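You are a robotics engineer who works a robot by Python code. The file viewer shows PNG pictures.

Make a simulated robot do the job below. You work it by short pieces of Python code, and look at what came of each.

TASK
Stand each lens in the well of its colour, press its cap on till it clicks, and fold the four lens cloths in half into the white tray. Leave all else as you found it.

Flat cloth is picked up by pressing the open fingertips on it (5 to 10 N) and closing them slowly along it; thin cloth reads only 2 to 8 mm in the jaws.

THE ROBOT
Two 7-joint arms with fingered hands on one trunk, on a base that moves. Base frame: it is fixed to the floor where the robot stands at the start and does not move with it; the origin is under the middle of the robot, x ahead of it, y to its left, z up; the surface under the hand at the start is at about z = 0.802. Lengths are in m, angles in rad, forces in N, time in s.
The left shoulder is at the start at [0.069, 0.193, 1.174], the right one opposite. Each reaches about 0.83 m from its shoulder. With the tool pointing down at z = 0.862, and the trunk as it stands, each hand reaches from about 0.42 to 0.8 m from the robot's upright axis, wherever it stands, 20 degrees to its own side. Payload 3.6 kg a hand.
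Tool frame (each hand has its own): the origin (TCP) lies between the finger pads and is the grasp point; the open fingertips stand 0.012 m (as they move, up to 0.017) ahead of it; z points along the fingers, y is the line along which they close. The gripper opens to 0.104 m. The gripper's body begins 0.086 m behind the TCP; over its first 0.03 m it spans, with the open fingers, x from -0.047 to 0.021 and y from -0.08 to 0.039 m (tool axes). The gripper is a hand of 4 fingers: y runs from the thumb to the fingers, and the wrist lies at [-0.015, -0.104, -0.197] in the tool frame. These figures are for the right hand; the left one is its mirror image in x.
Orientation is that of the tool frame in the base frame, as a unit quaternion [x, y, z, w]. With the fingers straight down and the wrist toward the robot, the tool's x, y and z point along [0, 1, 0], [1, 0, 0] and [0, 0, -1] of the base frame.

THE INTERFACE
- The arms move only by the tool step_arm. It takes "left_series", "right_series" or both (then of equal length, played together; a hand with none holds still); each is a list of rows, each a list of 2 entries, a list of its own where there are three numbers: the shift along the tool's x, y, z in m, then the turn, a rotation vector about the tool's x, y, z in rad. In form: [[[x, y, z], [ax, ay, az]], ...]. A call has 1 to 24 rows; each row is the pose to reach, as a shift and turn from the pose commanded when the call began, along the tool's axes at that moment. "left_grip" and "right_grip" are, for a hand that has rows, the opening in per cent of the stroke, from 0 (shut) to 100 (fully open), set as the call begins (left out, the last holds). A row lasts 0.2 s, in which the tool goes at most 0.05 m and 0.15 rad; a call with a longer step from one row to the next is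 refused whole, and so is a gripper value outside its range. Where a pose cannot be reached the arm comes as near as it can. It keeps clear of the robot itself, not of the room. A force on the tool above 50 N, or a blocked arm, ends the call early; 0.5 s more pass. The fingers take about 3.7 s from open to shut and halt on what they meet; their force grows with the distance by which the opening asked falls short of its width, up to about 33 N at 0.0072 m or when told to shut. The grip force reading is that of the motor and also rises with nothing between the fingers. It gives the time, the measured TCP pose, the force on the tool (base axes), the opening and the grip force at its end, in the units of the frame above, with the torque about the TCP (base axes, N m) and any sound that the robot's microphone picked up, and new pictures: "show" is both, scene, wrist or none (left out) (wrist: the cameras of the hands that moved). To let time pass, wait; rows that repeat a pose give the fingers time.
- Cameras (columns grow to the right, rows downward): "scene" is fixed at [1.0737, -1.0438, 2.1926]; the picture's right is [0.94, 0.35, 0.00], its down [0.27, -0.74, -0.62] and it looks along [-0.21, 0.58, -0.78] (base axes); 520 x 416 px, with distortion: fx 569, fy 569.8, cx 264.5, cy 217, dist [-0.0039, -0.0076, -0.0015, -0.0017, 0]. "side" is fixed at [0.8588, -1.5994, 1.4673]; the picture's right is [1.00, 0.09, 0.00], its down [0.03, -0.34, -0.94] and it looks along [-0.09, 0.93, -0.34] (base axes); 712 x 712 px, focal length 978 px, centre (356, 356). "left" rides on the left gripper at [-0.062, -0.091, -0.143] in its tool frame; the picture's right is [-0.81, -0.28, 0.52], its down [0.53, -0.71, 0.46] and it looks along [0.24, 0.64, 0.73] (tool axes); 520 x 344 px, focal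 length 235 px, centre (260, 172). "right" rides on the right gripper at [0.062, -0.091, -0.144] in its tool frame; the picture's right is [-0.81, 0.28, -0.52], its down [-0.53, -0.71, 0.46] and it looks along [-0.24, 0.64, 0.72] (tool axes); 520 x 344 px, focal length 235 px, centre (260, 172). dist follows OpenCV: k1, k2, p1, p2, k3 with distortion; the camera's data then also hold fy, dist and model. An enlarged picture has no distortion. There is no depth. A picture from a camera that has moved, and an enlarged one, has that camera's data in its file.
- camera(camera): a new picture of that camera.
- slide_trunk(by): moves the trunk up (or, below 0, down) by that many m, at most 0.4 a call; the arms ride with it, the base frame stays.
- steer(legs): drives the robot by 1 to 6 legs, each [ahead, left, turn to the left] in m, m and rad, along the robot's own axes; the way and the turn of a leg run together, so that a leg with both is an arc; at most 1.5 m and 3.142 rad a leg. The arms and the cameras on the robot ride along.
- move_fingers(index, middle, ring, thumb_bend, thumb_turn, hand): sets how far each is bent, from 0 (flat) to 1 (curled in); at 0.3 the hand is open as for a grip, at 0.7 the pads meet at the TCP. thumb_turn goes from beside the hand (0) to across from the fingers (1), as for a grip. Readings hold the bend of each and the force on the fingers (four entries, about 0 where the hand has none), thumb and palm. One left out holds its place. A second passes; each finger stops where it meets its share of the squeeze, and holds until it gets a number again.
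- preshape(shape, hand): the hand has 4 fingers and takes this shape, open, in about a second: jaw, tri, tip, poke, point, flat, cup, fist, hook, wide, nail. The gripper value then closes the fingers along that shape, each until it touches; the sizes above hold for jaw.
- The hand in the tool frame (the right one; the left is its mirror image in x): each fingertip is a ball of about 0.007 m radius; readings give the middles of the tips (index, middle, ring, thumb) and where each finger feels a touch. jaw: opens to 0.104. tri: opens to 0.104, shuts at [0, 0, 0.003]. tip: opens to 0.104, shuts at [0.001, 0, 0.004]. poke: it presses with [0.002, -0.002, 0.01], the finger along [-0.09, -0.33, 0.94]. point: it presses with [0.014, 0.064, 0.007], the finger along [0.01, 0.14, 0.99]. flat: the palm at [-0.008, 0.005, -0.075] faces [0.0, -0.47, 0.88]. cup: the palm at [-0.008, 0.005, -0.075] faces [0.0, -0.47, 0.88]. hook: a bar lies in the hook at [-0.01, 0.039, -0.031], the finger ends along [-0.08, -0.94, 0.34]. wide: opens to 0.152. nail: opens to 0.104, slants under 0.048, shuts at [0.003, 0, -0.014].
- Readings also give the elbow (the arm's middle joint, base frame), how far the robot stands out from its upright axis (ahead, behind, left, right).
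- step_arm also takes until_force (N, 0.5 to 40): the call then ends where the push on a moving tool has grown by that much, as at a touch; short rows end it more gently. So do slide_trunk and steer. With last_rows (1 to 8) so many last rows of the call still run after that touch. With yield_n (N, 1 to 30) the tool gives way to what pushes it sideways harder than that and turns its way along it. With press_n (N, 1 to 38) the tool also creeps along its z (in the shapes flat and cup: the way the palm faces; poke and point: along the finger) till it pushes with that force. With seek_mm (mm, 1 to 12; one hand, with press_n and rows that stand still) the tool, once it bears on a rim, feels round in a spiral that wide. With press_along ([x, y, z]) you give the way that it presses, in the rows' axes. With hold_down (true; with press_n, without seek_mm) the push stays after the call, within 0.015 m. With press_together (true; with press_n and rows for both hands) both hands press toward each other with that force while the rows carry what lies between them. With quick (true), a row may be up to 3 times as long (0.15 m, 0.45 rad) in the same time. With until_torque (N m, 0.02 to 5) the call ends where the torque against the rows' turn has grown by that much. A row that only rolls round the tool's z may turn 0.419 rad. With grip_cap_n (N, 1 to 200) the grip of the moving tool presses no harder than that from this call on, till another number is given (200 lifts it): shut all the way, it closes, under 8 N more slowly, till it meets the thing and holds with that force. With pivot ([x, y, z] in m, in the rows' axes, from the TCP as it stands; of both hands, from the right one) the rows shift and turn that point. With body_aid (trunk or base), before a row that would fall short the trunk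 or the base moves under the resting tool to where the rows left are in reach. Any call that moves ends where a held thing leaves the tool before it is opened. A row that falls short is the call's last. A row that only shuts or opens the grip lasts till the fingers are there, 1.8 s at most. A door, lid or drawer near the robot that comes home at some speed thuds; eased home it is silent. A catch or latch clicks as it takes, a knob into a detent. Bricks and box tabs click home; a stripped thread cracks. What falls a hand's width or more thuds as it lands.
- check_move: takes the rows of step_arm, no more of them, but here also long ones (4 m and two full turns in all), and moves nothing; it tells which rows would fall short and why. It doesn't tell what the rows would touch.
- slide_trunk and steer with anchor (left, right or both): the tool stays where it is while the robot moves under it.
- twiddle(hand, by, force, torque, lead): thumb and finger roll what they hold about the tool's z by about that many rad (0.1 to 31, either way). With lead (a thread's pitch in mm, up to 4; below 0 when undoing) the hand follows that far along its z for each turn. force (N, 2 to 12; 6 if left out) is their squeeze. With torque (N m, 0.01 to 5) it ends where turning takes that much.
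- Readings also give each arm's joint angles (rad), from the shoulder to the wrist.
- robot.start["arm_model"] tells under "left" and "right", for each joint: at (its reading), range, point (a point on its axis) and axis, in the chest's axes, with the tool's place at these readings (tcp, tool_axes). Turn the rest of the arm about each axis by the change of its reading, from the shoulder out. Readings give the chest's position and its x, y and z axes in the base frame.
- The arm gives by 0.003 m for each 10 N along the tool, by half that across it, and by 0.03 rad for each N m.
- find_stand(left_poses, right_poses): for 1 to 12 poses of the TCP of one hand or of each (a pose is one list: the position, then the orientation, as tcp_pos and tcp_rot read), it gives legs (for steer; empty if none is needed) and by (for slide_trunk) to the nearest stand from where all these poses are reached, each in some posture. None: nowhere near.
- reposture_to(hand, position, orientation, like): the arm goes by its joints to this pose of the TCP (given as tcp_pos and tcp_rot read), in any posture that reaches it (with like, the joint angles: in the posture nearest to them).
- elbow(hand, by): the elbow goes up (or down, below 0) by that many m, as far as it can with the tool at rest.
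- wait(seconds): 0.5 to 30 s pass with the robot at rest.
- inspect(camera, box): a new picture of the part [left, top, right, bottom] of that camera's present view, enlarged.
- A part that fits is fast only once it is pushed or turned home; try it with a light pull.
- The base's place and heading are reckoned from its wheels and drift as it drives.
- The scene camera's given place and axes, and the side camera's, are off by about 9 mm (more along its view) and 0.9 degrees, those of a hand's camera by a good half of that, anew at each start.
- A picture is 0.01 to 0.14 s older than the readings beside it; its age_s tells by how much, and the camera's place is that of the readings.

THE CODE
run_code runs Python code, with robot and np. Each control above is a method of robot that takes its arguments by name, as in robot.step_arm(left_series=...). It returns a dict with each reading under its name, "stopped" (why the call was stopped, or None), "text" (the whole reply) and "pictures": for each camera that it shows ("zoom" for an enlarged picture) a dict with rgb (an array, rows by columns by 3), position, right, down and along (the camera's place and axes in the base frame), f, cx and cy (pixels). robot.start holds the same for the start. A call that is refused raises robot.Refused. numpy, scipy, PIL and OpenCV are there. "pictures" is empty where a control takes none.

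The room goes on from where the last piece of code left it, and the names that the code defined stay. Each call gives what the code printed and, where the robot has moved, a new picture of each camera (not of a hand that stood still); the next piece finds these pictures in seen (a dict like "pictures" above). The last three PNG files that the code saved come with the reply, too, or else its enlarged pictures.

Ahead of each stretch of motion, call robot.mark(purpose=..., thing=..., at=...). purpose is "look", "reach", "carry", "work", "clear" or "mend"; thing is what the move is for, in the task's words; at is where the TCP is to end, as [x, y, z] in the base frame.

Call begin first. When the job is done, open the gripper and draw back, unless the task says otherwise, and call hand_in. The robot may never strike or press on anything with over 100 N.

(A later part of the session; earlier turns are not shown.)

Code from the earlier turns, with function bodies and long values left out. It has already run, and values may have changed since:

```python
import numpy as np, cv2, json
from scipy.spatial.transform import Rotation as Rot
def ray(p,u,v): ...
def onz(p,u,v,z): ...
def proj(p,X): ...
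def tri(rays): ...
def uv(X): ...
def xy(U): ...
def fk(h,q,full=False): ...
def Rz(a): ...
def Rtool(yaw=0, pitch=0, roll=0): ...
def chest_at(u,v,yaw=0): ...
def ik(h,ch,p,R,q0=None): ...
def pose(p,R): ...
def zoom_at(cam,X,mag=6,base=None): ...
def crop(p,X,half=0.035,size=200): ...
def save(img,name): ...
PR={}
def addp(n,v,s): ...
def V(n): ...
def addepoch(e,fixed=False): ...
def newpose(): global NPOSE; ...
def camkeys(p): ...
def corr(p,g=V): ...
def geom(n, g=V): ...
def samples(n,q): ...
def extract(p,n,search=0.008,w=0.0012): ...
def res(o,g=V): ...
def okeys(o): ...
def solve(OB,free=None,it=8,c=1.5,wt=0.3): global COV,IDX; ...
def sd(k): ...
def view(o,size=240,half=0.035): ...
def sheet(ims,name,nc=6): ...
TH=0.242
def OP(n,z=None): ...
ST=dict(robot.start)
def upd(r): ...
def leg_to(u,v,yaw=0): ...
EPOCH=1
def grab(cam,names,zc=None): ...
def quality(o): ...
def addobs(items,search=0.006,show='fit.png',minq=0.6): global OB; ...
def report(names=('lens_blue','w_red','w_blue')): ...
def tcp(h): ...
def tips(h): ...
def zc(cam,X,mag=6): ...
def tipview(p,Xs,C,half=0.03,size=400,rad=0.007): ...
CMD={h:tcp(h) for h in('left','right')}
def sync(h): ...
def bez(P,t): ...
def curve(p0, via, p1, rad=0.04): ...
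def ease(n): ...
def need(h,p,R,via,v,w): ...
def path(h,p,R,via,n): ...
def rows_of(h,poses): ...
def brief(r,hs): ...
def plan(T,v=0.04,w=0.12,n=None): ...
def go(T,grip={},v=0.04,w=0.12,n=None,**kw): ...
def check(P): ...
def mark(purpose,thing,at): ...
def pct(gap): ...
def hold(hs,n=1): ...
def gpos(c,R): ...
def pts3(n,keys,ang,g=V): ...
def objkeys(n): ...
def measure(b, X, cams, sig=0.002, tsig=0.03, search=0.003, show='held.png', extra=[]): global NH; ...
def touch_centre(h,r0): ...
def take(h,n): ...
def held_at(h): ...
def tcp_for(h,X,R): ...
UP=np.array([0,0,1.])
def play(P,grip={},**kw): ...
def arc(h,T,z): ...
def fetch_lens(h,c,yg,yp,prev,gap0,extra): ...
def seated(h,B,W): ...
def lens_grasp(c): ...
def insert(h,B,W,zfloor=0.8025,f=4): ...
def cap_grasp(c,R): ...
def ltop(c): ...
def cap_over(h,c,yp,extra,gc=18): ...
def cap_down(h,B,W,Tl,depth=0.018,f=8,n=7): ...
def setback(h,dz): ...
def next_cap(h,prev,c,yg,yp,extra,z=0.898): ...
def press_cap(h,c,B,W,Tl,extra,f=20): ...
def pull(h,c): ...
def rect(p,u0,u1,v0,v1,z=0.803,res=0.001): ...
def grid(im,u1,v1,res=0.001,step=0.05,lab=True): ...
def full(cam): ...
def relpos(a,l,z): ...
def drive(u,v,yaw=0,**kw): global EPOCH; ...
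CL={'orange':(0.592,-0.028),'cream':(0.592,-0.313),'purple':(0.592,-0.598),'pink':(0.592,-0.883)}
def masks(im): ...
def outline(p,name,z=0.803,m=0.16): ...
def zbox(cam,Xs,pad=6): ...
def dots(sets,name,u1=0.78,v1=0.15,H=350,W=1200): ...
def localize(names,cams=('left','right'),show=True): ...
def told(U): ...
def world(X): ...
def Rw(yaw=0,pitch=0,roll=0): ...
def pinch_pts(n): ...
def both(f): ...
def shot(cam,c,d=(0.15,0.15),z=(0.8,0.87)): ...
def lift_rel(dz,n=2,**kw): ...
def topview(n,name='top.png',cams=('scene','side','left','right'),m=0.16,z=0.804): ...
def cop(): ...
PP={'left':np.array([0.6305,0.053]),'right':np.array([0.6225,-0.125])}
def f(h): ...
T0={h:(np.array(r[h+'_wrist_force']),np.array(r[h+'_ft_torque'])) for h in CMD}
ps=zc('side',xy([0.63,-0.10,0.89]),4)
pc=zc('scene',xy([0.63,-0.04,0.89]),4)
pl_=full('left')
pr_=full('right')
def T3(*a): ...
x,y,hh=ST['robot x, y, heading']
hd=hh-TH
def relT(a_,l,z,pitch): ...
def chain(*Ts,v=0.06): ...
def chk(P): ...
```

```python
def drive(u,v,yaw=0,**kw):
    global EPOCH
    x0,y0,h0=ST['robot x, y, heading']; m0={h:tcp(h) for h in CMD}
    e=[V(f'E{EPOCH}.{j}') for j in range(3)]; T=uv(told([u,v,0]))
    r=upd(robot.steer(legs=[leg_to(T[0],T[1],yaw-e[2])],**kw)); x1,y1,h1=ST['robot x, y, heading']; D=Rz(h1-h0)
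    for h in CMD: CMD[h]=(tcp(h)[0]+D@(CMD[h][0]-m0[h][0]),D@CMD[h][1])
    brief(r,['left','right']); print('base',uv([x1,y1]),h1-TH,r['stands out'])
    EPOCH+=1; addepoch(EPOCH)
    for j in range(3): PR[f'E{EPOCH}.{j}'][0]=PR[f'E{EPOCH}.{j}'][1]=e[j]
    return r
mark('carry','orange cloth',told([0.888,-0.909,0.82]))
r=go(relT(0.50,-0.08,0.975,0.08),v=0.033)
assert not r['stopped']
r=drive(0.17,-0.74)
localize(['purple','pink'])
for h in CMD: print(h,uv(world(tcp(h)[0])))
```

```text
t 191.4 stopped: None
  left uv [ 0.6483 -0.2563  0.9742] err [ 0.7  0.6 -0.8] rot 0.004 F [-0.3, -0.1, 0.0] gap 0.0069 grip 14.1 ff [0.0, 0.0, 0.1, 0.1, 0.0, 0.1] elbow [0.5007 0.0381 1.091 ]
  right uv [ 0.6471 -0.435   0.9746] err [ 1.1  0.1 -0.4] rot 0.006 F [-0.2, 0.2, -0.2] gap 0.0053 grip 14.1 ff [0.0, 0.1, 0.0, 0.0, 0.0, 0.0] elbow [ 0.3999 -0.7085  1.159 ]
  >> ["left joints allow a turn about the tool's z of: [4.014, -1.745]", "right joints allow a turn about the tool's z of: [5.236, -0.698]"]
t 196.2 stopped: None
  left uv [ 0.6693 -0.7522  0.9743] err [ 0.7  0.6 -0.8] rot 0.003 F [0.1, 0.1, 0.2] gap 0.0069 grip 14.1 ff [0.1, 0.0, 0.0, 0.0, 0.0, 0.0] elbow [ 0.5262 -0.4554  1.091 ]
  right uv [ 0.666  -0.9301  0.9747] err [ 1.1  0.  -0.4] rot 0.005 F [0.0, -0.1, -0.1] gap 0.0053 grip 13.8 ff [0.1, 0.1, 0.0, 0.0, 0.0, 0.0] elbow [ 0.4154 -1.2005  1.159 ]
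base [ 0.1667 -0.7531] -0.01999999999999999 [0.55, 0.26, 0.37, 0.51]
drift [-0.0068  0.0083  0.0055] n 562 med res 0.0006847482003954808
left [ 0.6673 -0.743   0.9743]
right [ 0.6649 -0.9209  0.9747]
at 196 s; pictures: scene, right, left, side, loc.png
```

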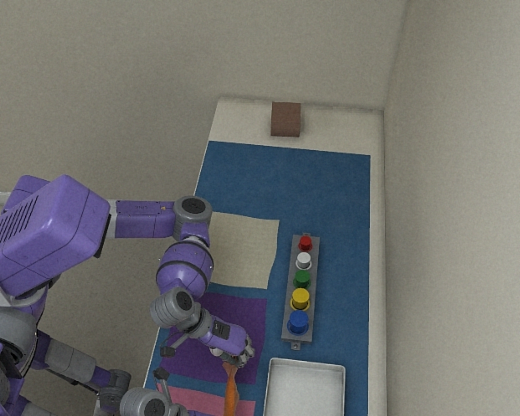

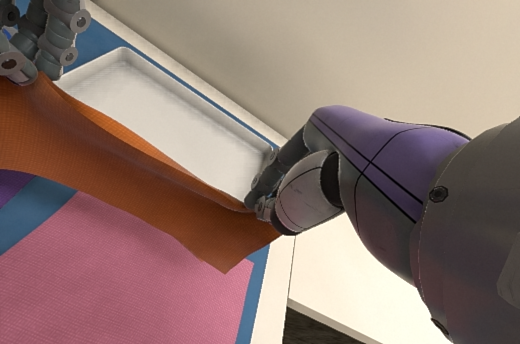

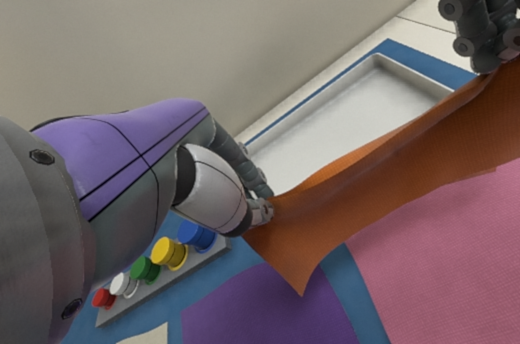

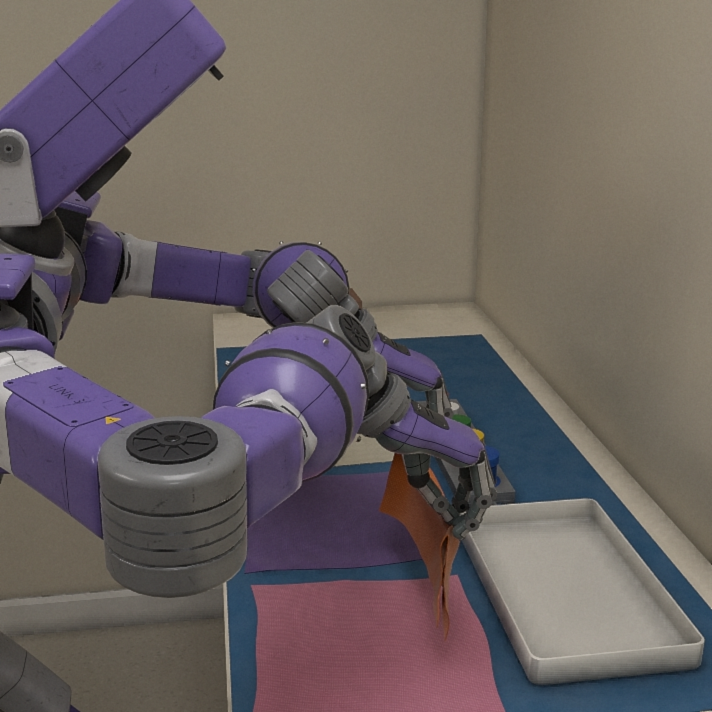

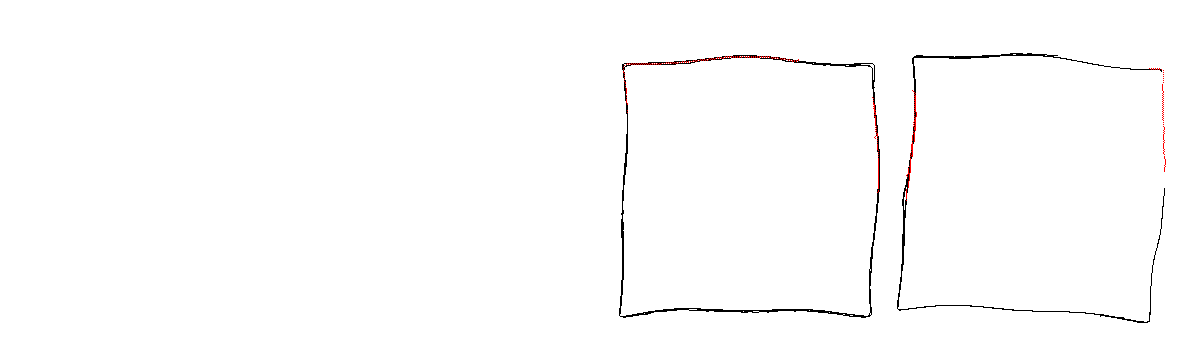

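```python
TV=-0.8195
def rimcheck(name='rim.png'):
    ims=[]
    for c in('left','right'):
        p=full(c); im=p['rgb'].copy(); q=corr(p)
        R_=[(0.748,-0.661),(0.934,-0.661),(0.934,-0.978),(0.748,-0.978),(0.748,-0.661)]
        for a_,b_ in zip(R_[:-1],R_[1:]):
            for t in np.linspace(0,1,20):
                X=xy([*(np.array(a_)*(1-t)+np.array(b_)*t),0.837])
                if (X-q['position'])@q['along']>0.02: cv2.circle(im,tuple(int(k) for k in proj(q,X)[0]),1,(255,0,0),-1)
        ims.append(im)
    save(np.hstack(ims),name)
rimcheck()
def lay_plan(hs,zf,uf=0.884,pit=0.1,du=(0,0),dv=0):
    def f(h):
        s=1 if h=='left' else -1; v=TV+dv+s*hs; d=du[0] if h=='left' else du[1]; dz=zf-0.824
        return (told([uf+d,v,zf]),Rw(0,pit),[told([0.765+d,v,0.947+dz]),told([0.835+d,v,0.89+dz]),told([uf-0.014+d,v,0.85+dz])])
    return plan(both(f),v=0.017)
P=lay_plan(0.089,0.824); print(len(P['left']),chk(P))
r=play(P)
def trayview(name='a.png'):
    save(zbox('side',[xy([a_,b_,k]) for a_ in(0.72,0.96) for b_ in(-0.64,-1.0) for k in(0.8,0.86)])['rgb'],name)
trayview()
```

```text
20 every row is in reach
t 201.0 stopped: None
  left uv [ 0.8868 -0.7414  0.8236] err [ 0.7 -0.3 -0.4] rot 0.003 F [-0.1, 0.2, 0.5] gap 0.0069 grip 13.9 ff [0.0, 0.1, 0.1, 0.0, 0.0, 0.0] elbow [ 0.5331 -0.5569  1.057 ]
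  right uv [ 0.8858 -0.92    0.823 ] err [ 0.9 -0.9 -1. ] rot 0.010 F [-0.2, -0.1, -0.2] gap 0.0053 grip 14.2 ff [0.0, 0.0, 0.1, 0.1, 0.0, 0.0] elbow [ 0.513  -1.0598  1.085 ]
  >> ["left joints allow a turn about the tool's z of: [0.524, -0.524]", "right joints allow a turn about the tool's z of: [1.047, -0.349]"]
at 201 s; pictures: scene, right, left, side, rim.png, a.png
```

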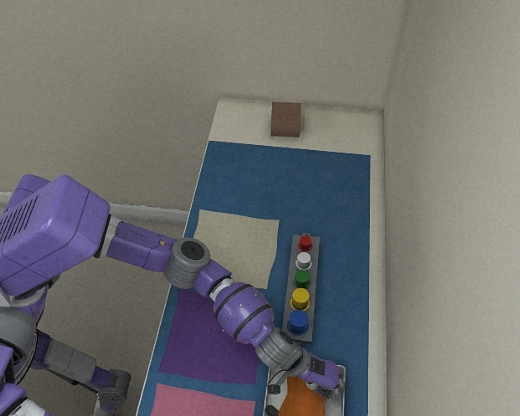

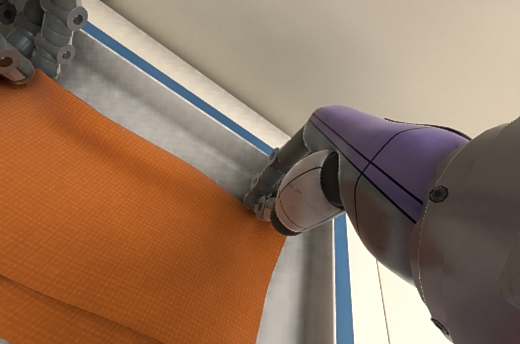

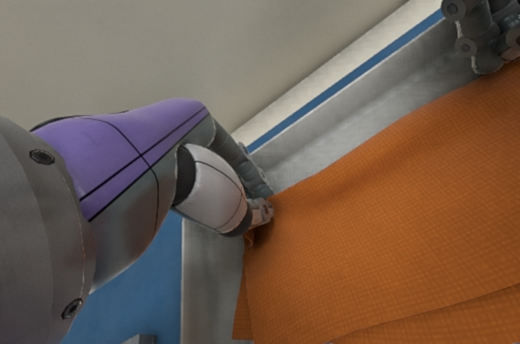

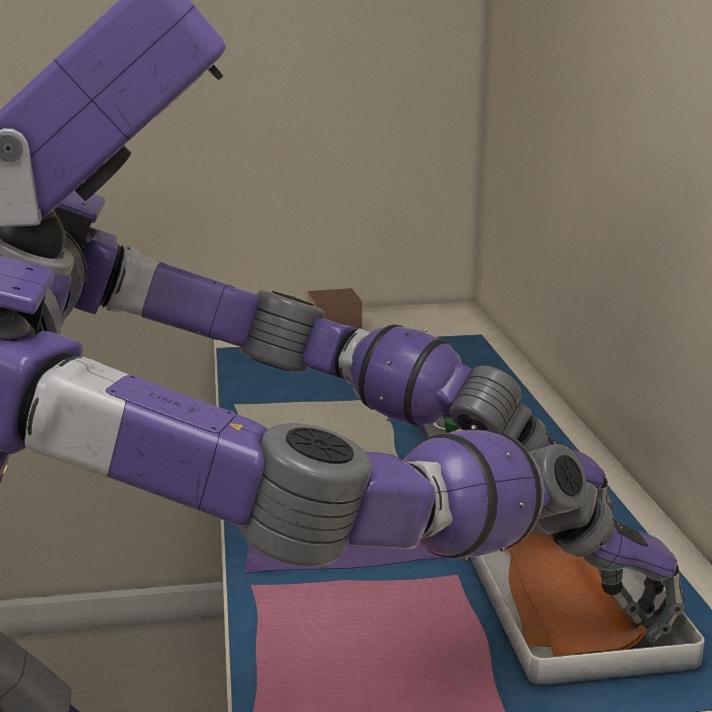

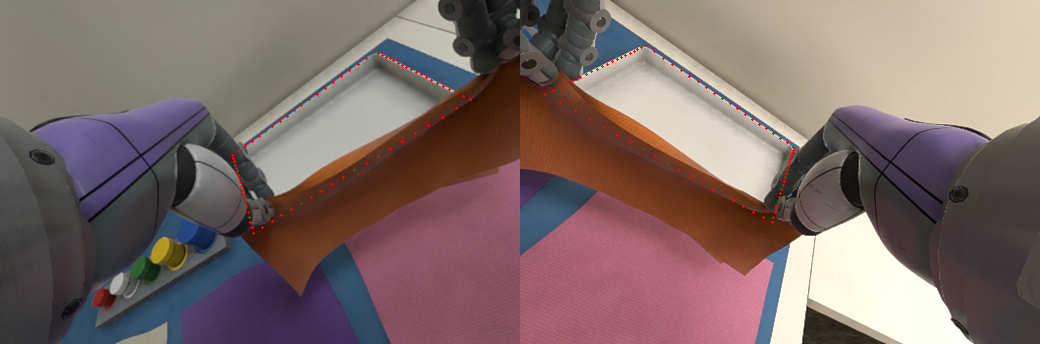

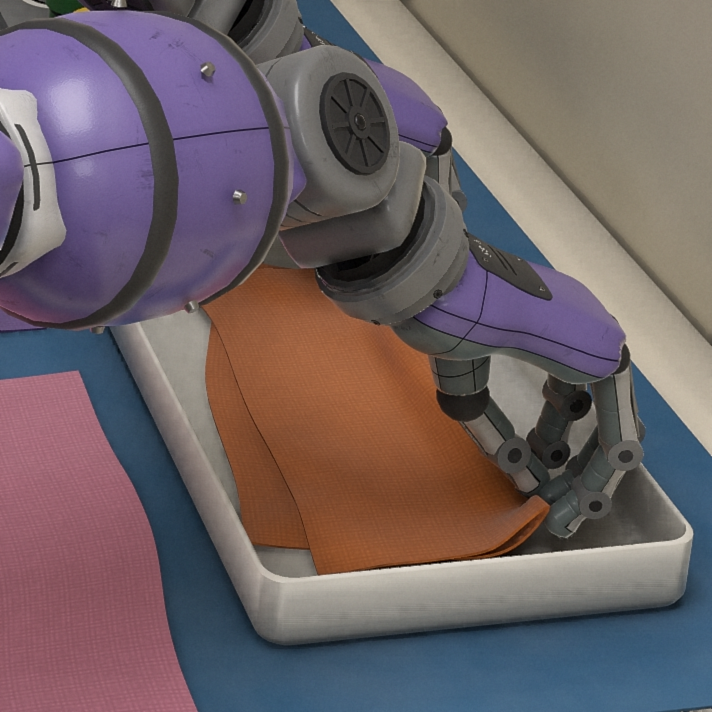

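```python
mark('clear','orange cloth',CMD['right'][0]+UP*0.07)
r=play(hold(['left','right']),{'left':pct(0.024),'right':pct(0.024)})
trayview('a0.png')
r=go(both(lambda h:(CMD[h][0]+UP*0.065+xy([-0.03,0,0]),None,[CMD[h][0]+UP*0.05])),v=0.025)
trayview(); CL['tray']=(0.841,TV); topview('tray',m=0.17,z=0.809)
```

```text
t 202.1 stopped: None
  left uv [ 0.8869 -0.7409  0.8235] err [ 0.7  0.2 -0.5] rot 0.002 F [-0.2, 0.3, 0.2] gap 0.0231 grip 0.0 ff [0.0, 0.0, 0.0, 0.0, 0.0, 0.0] elbow [ 0.5331 -0.5569  1.057 ]
  right uv [ 0.8859 -0.9201  0.8232] err [ 1.  -1.  -0.8] rot 0.011 F [0.0, -0.3, -0.1] gap 0.0234 grip 0.1 ff [0.1, 0.1, 0.0, 0.1, 0.0, 0.0] elbow [ 0.513  -1.0598  1.085 ]
  >> ['left_mean force: [-0.22, 0.35, 0.25]', 'right_mean force: [-0.12, -0.2, -0.11]', "left joints allow a turn about the tool's z of: [0.524, -0.524]", "right joints allow a turn about the tool's z of: [1.047, -0.349]"]
t 203.7 stopped: None
  left uv [ 0.8572 -0.7405  0.8882] err [ 1.   0.7 -0.8] rot 0.006 F [-0.7, 0.7, 0.5] gap 0.0231 grip 0.1 ff [0.1, 0.1, 0.0, 0.0, 0.0, 0.1] elbow [ 0.5366 -0.5135  1.077 ]
  right uv [ 0.8563 -0.9203  0.8882] err [ 1.4 -1.1 -0.8] rot 0.011 F [0.4, 0.1, 0.0] gap 0.0234 grip 0.1 ff [0.0, 0.1, 0.0, 0.0, 0.0, 0.0] elbow [ 0.5005 -1.1021  1.115 ]
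  >> ["left joints allow a turn about the tool's z of: [1.222, -1.047]", "right joints allow a turn about the tool's z of: [1.396, -0.349]"]
at 204 s; pictures: scene, right, left, side, a0.png, a.png, top.png
```

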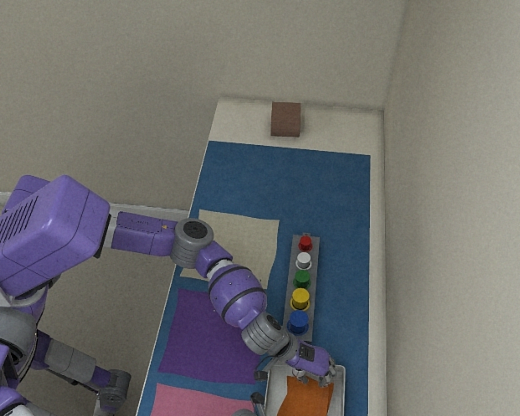

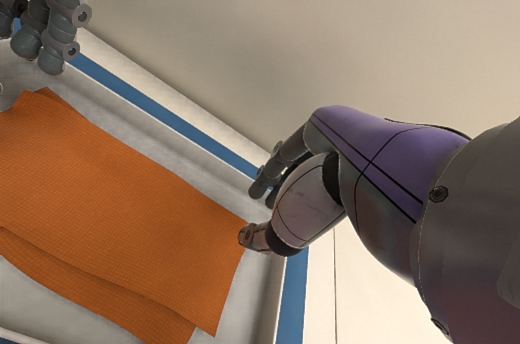

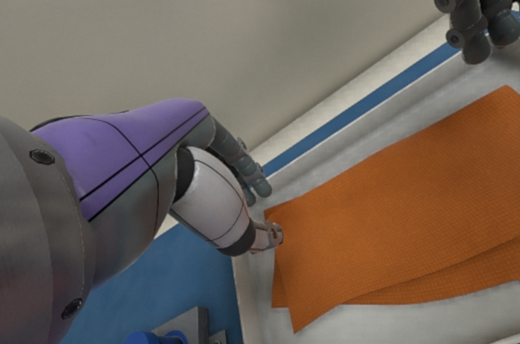

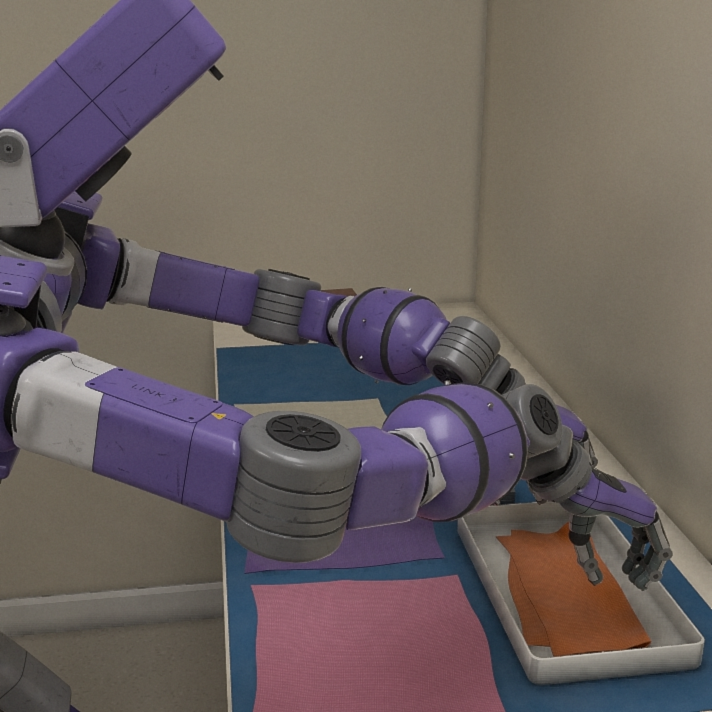

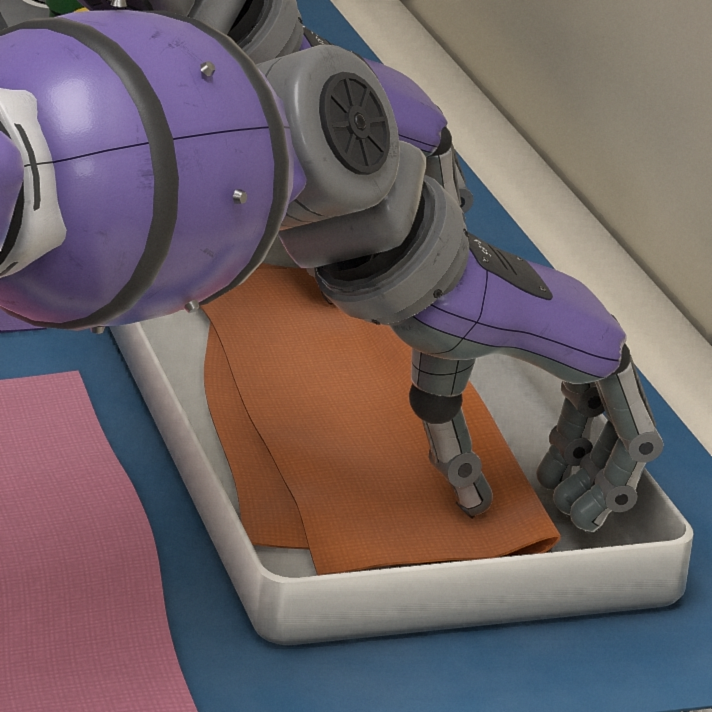

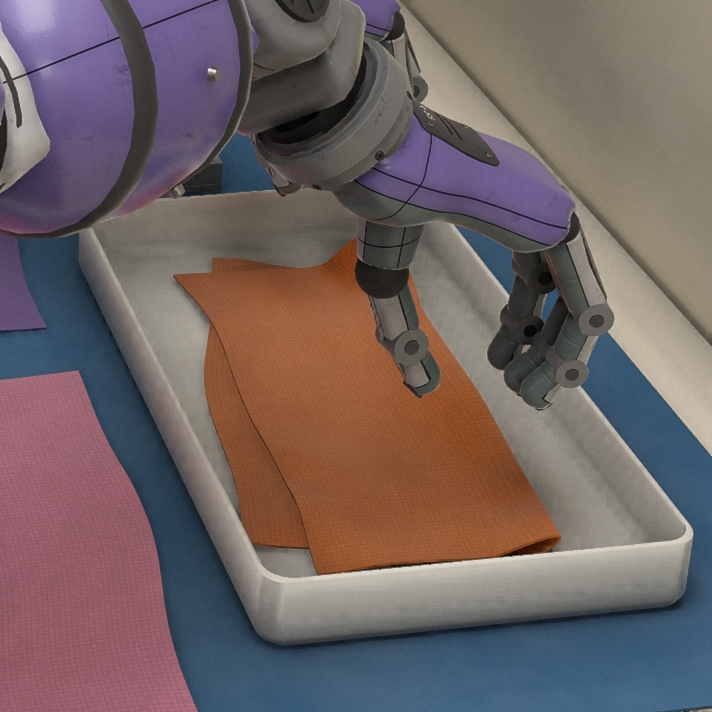

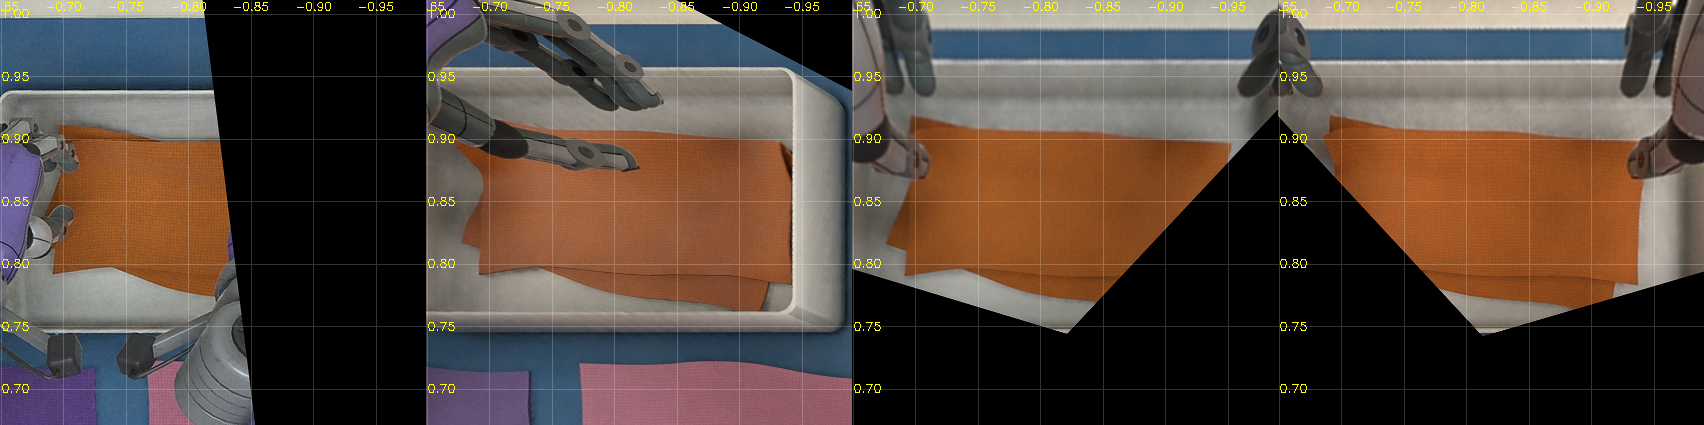

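```python
mark('work','orange cloth',told([0.80,-0.887,0.82]))
S_={'left':np.array([0.853,-0.729]),'right':np.array([0.824,-0.906])}; PV=np.array([0.90,-0.807]); y0=0.08
r=go(both(lambda h:(told([*S_[h],0.826]),Rw(y0,0.0),[told([*S_[h],0.86])])),v=0.025)
r=play(hold(['left','right'],5),press_n=3)
def turn(h,a0,a1,n):
    z=CMD[h][0][2]; out=[]
    for s in ease(n):
        ph=a0+(a1-a0)*s; out.append((told([*(PV+Rz(ph)[:2,:2]@(S_[h]-PV)),z]),Rw(y0+ph,0.0)))
    return out
r=play(both(lambda h:turn(h,0,-0.12,6)),press_n=3)
trayview(); topview('tray',m=0.17,z=0.809)
```

```text
t 205.3 stopped: None
  left uv [ 0.8556 -0.7395  0.8255] err [ 0.5 -0.1 -0.5] rot 0.003 F [-0.3, 0.6, 0.1] gap 0.0231 grip 0.1 ff [0.0, 0.1, 0.0, 0.0, 0.0, 0.0] elbow [ 0.532  -0.5444  1.056 ]
  right uv [ 0.826  -0.9177  0.8253] err [ 1.1 -1.3 -0.7] rot 0.006 F [0.0, -0.2, -0.1] gap 0.0234 grip 0.0 ff [0.0, 0.1, 0.0, 0.1, 0.0, 0.1] elbow [ 0.4942 -1.1026  1.093 ]
  >> ["left joints allow a turn about the tool's z of: [1.047, -0.698]", "right joints allow a turn about the tool's z of: [0.873, -0.349]"]
t 206.5 stopped: None
  left uv [ 0.8557 -0.7396  0.8203] err [ 0.6 -0.2  0. ] rot 0.005 F [0.2, 0.6, 0.4] gap 0.0231 grip 0.1 ff [0.0, 0.0, 0.0, 0.0, 0.0, 0.0] elbow [ 0.5316 -0.5463  1.054 ]
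  right uv [ 0.8258 -0.9176  0.8198] err [ 0.9 -1.3  0. ] rot 0.006 F [-0.2, -0.2, 1.2] gap 0.0238 grip 0.1 ff [0.1, 0.0, 0.0, 0.1, 0.0, 0.0] elbow [ 0.4934 -1.1013  1.09  ]
  >> ['left_mean force: [-0.15, 0.69, 0.29]', 'right_mean force: [0.0, -0.14, 0.16]', "left joints allow a turn about the tool's z of: [1.047, -0.698]", "right joints allow a turn about the tool's z of: [0.873, -0.349]"]
t 208.1 stopped: None
  left uv [ 0.865  -0.7342  0.8194] err [0.1 0.1 0. ] rot 0.004 F [-0.9, 0.3, 2.9] gap 0.0234 grip 0.0 ff [0.1, 0.1, 0.1, 0.0, 0.0, 0.1] elbow [ 0.5323 -0.5434  1.056 ]
  right uv [ 0.8146 -0.9072  0.8197] err [ 0.9 -0.7  0. ] rot 0.003 F [0.8, -0.7, 2.7] gap 0.0238 grip 0.1 ff [0.1, 0.0, 0.0, 0.1, 0.0, 0.0] elbow [ 0.4942 -1.0984  1.087 ]
  >> ["left joints allow a turn about the tool's z of: [0.698, -0.698]", "right joints allow a turn about the tool's z of: [0.873, -0.524]"]
at 208 s; pictures: scene, right, left, side, a.png, top.png
```

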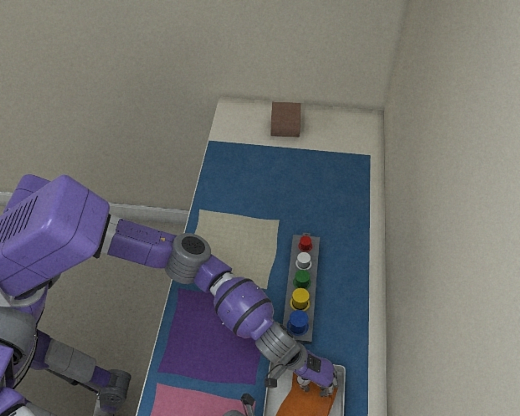

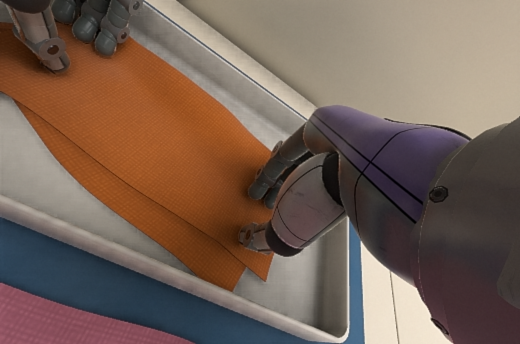

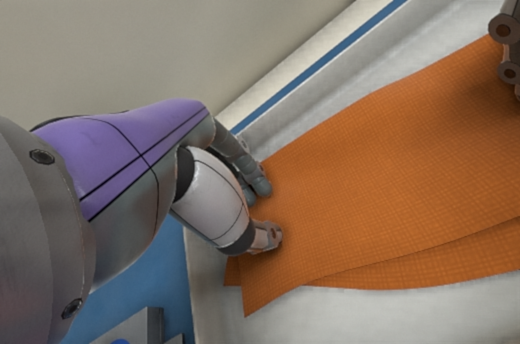

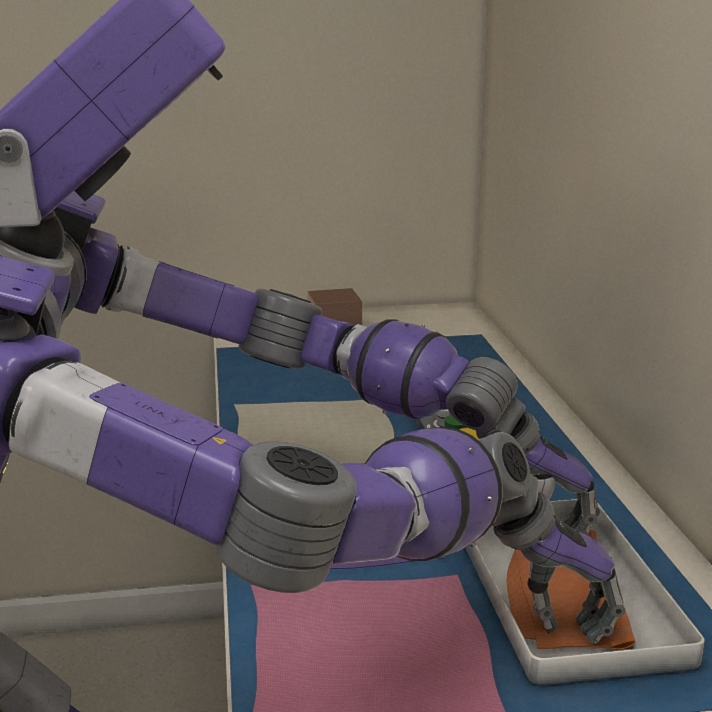

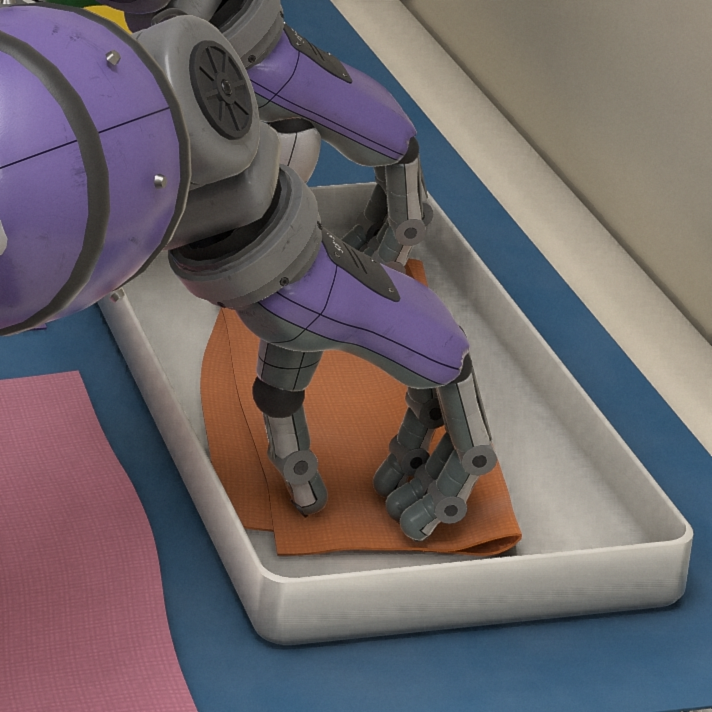

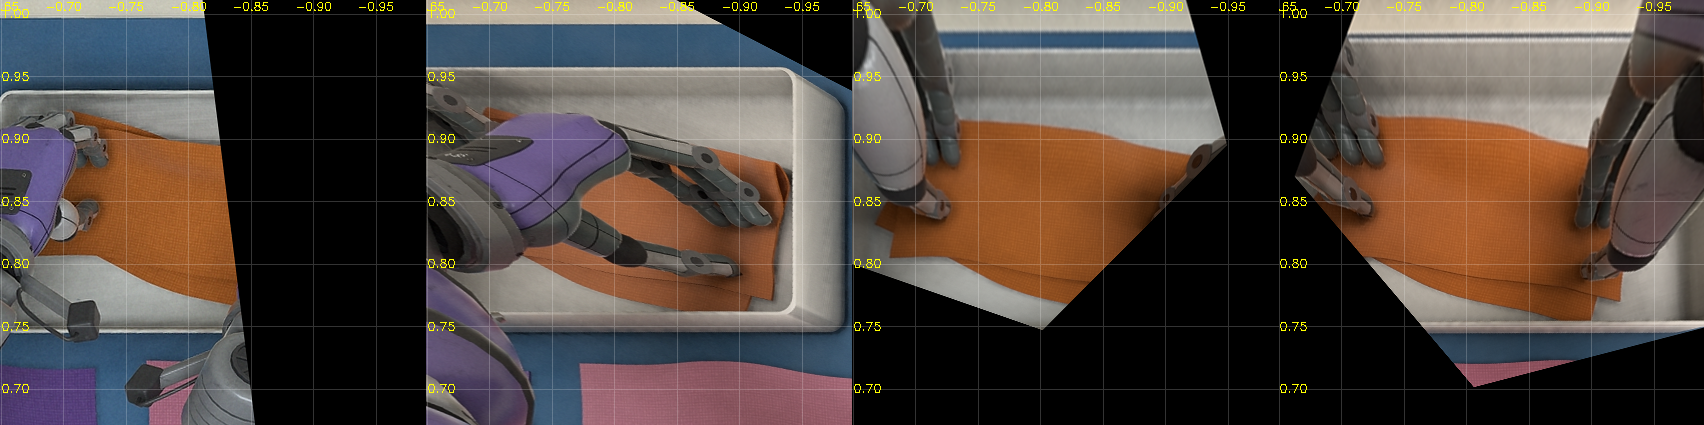

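```python
mark('mend','orange cloth',told([0.826,-0.908,0.82]))
r=play(both(lambda h:turn(h,-0.12,0.02,6)),press_n=3)
mark('clear','orange cloth',CMD['right'][0]+UP*0.08)
r=lift_rel(0.075,4)
trayview(); topview('tray',m=0.17,z=0.809)
```

```text
t 209.8 stopped: None
  left uv [ 0.8538 -0.7408  0.8188] err [ 0.3 -0.5  0. ] rot 0.006 F [0.1, 1.3, 3.3] gap 0.0162 grip 0.9 ff [0.0, 0.1, 0.1, 0.1, 0.0, 0.0] elbow [ 0.5301 -0.548   1.051 ]
  right uv [ 0.8273 -0.9184  0.8197] err [ 0.3 -0.7  0. ] rot 0.009 F [-0.2, -0.1, 2.0] gap 0.0248 grip 0.0 ff [0.0, 0.1, 0.1, 0.1, 0.1, 0.1] elbow [ 0.4947 -1.1006  1.091 ]
  >> ["left joints allow a turn about the tool's z of: [1.047, -0.524]", "right joints allow a turn about the tool's z of: [0.873, -0.349]"]
t 211.1 stopped: None
  left uv [ 0.8539 -0.7407  0.8924] err [ 0.4 -0.4  0. ] rot 0.007 F [-0.2, 0.6, 0.2] gap 0.0238 grip 0.0 ff [0.0, 0.0, 0.0, 0.0, 0.0, 0.0] elbow [ 0.5395 -0.5349  1.079 ]
  right uv [ 0.8275 -0.9186  0.8937] err [ 0.5 -0.8  0. ] rot 0.009 F [0.0, -0.3, -0.2] gap 0.0251 grip 0.2 ff [0.1, 0.0, 0.0, 0.0, 0.0, 0.0] elbow [ 0.4945 -1.114   1.125 ]
  >> ["left joints allow a turn about the tool's z of: [1.222, -0.698]", "right joints allow a turn about the tool's z of: [0.873, -0.349]"]
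at 211 s; pictures: scene, right, left, side, a.png, top.png
```

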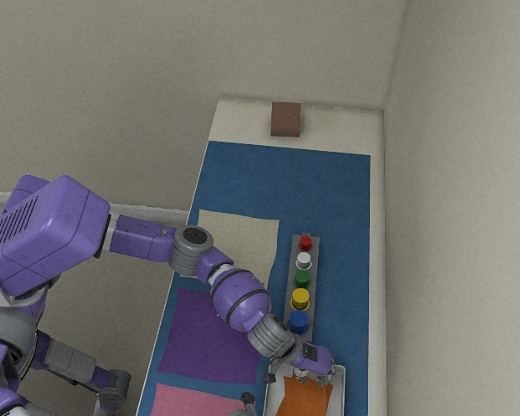

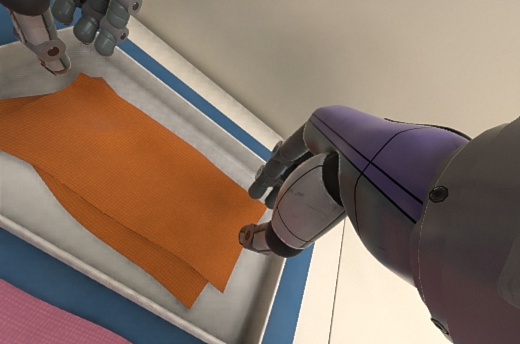

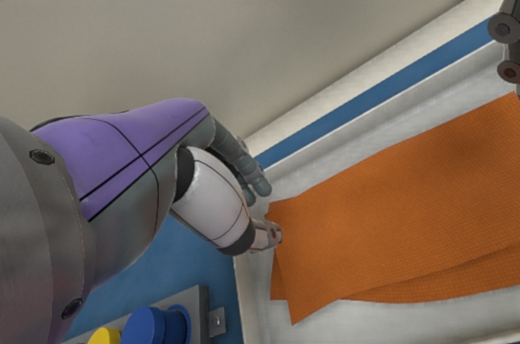

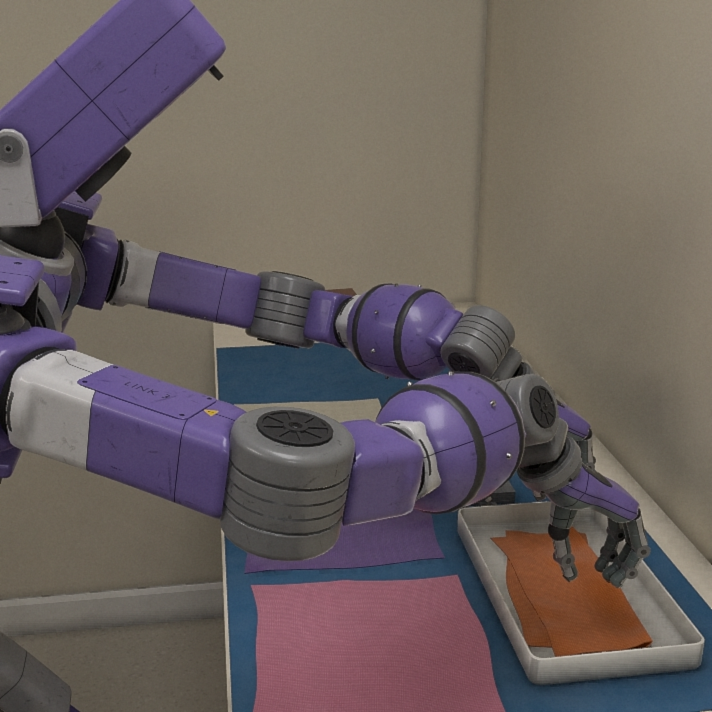

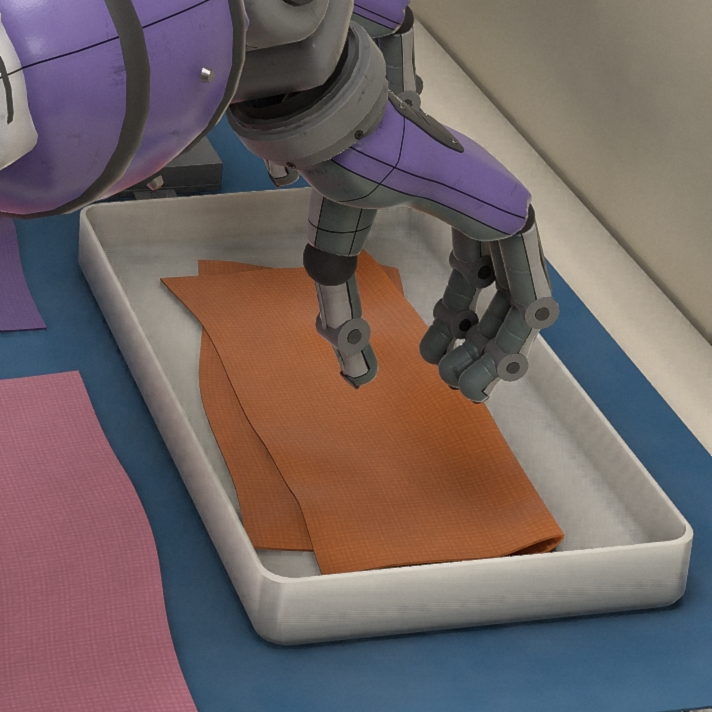

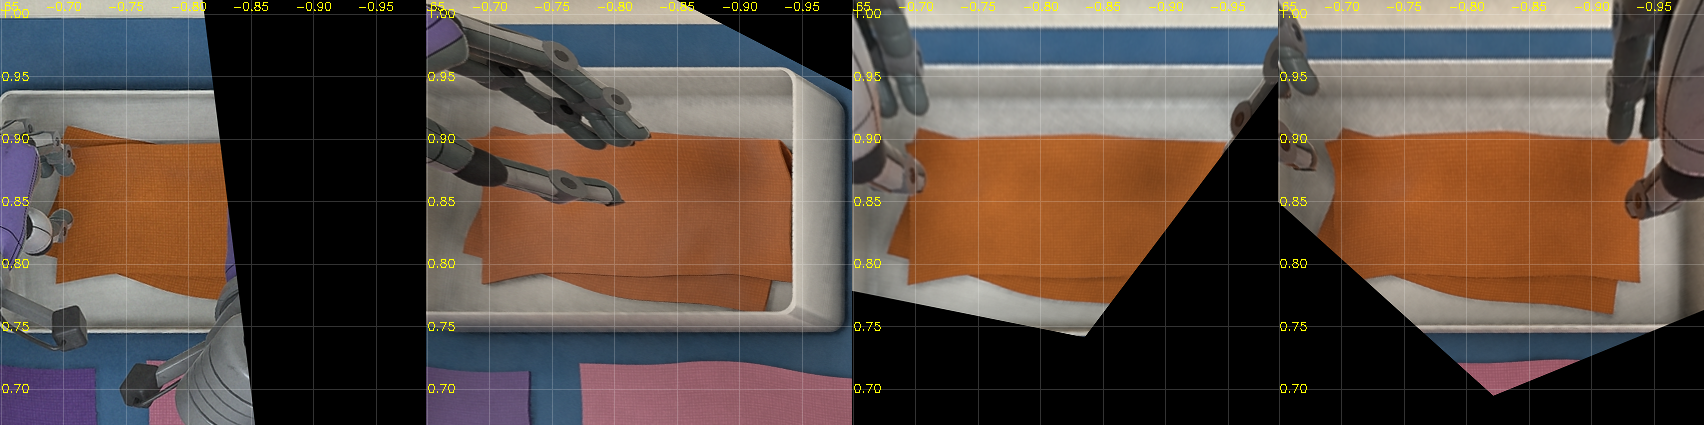

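```python
SEP=0.089
def set_on(n,bias=0.009,pit={'left':0.004,'right':-0.005},zvia=0.885):
    global T0,PP,AY
    PP=pinch_pts(n); AY=CA[n]; e1=np.array([np.cos(AY),np.sin(AY)])
    def f(h):
        T=told([*(PP[h]+e1*bias),0.8195]); return (T,Rw(AY,pit[h]),[np.r_[T[:2],max(0.85,min(zvia,CMD[h][0][2]))]])
    P=plan(both(f),v=0.036); t=chk(P); print(t); assert 'every row' in t
    mark('reach',n+' cloth',f('right')[0]-UP*0.005)
    r=play(P,{'left':pct(0.047),'right':pct(0.047)})
    for h in CMD: print(h,uv(world(tcp(h)[0]))[:2]-PP[h])
    T0={h:(np.array(r[h+'_wrist_force']),np.array(r[h+'_ft_torque'])) for h in CMD}
    r=play(hold(['left','right'],5),press_n=7); cop()
set_on('purple')
localize(['purple'],show=False)
for h in CMD: print(h,uv(world(tcp(h)[0]))[:2]-PP[h])
```

```text
every row is in reach
t 214.3 stopped: None
  left uv [ 0.6054 -0.5177  0.8201] err [0.6 1.4 0.6] rot 0.003 F [-0.5, 0.7, 0.2] gap 0.0465 grip 0.1 ff [0.1, 0.1, 0.0, 0.0, 0.0, 0.0] elbow [ 0.3375 -0.2728  1.091 ]
  right uv [ 0.6041 -0.6964  0.8201] err [1.8 0.9 0.6] rot 0.007 F [0.1, -0.5, 0.0] gap 0.0472 grip 0.0 ff [0.0, 0.0, 0.0, 0.1, 0.0, 0.1] elbow [ 0.5205 -0.9958  1.052 ]
  >> ["left joints allow a turn about the tool's z of: [4.014, -1.745]", "right joints allow a turn about the tool's z of: [4.887, -1.396]"]
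left [0.0099 0.0011]
right [0.011  0.0003]
t 215.8 stopped: None
  left uv [ 0.6056 -0.5181  0.8145] err [0.8 1.  0. ] rot 0.003 F [-1.6, 1.8, 7.4] gap 0.0479 grip 0.1 ff [0.0, 0.1, 0.0, 0.0, 0.1, 0.1] elbow [ 0.3392 -0.2743  1.088 ]
  right uv [ 0.6042 -0.6962  0.8143] err [ 1.8  1.2 -0. ] rot 0.009 F [1.2, -1.0, 9.1] gap 0.0469 grip 0.1 ff [0.0, 0.0, 0.1, 0.1, 0.0, 0.1] elbow [ 0.5188 -0.9943  1.049 ]
  >> ['left_mean force: [-0.79, 0.96, 4.58]', 'right_mean force: [0.48, -0.57, 4.39]', "left joints allow a turn about the tool's z of: [4.014, -1.92]", "right joints allow a turn about the tool's z of: [5.411, -1.396]"]
left F [-0.8043  1.3316  7.2   ] centre of push ahead of TCP -0.010 left 0.006 tips z [0.8106 0.8109 0.8147 0.8108] y [ 0.0311  0.0297  0.031  -0.032 ]
right F [ 0.9481 -0.749   9.1   ] centre of push ahead of TCP -0.010 left -0.005 tips z [0.811  0.8098 0.8135 0.8113] y [ 0.0306  0.0313  0.031  -0.031 ]
drift [-0.006   0.0093  0.003 ] n 418 med res 0.0005045949120603792
left [0.0105 0.0017]
right [0.011  0.0017]
at 216 s; pictures: scene, right, left, side
```

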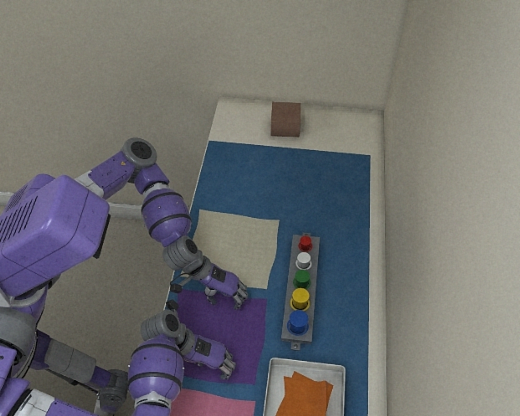

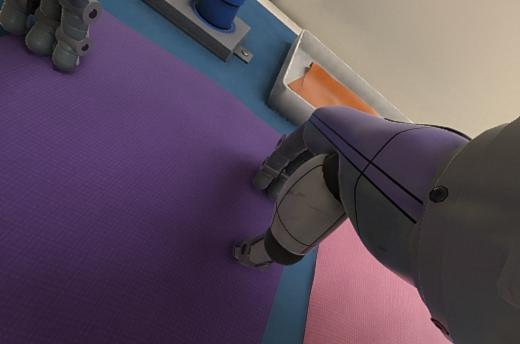

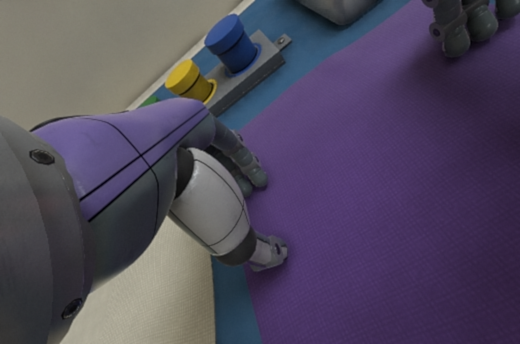

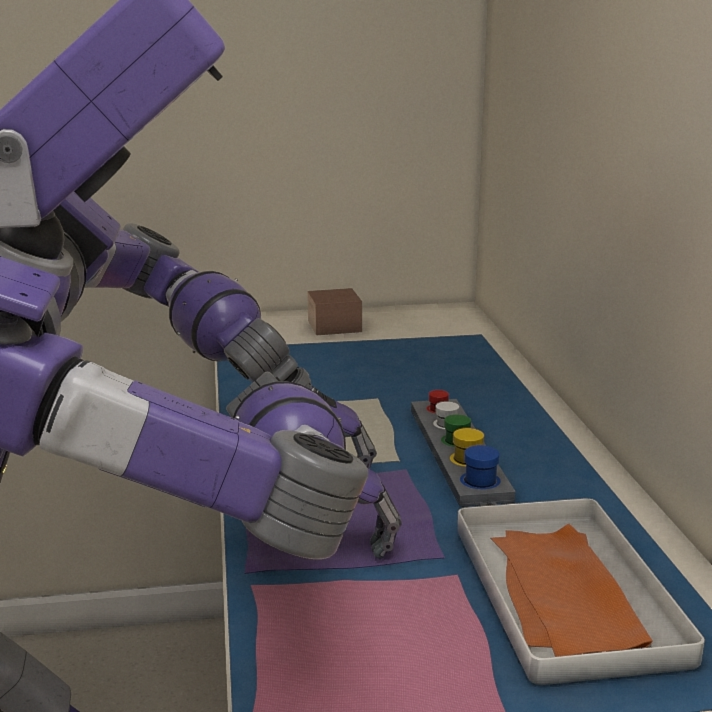

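```python
def gather(n,dp,rows=13):
    mark('work',n+' cloth',tcp('right')[0])
    def f(h):
        p,R=CMD[h]; return [(p,R@Rot.from_rotvec([-dp[h],0,0]).as_matrix())]*rows
    r=play(both(f),{'left':0,'right':0},press_n=7,grip_cap_n=7.5); cop()
print(Rot.from_matrix(Rw(0,0).T@Rw(0,0.01)).as_rotvec())
gather('purple',{'left':-0.005,'right':-0.005})
def sideview(n,mag=5,name='a.png',z=0.81): save(zc('side',xy([CL[n][0]+0.01,CL[n][1]-0.09,z]),mag)['rgb'],name)
sideview('purple',3.5); topview('purple')
```

```text
[-0.01 -0.   -0.  ]
t 218.2 stopped: stopped in row 10 (left hand): the held thing left the tool; the commanded pose is now the measured one
  left uv [ 0.607  -0.519   0.8148] err [2.4 0.5 0. ] rot 0.010 F [0.5, 0.5, 2.4] gap 0.0205 grip 0.1 ff [0.0, 0.0, 0.0, 0.0, 0.1, 0.2] elbow [ 0.3382 -0.274   1.087 ]
  right uv [ 0.6049 -0.6961  0.8148] err [ 2.5  1.4 -0. ] rot 0.009 F [0.0, -0.4, -0.5] gap 0.0224 grip 6.8 ff [0.1, 0.0, 0.0, 0.0, 0.0, 0.1] elbow [ 0.5198 -0.9945  1.05  ]
  >> ['left_mean force: [0.37, 1.27, 6.72]', 'right_mean force: [0.62, 0.13, 7.38]', "left joints allow a turn about the tool's z of: [4.014, -1.92]", "right joints allow a turn about the tool's z of: [5.411, -1.396]", 'stopped in row 10 (left hand): the held thing left the tool; the commanded pose is now the measured one']
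left F [ 0.9229 -0.4338  2.2   ] centre of push ahead of TCP -0.013 left 0.023 tips z [0.8111 0.8106 0.8138 0.8122] y [ 0.0125  0.0222  0.0093 -0.0169]
right F [-0.0731  0.1211 -0.5   ] centre of push ahead of TCP -0.099 left 0.027 tips z [0.8123 0.8118 0.8147 0.8142] y [ 0.0169  0.0275  0.0197 -0.0059]
at 219 s; pictures: scene, right, left, side, a.png, top.png
```

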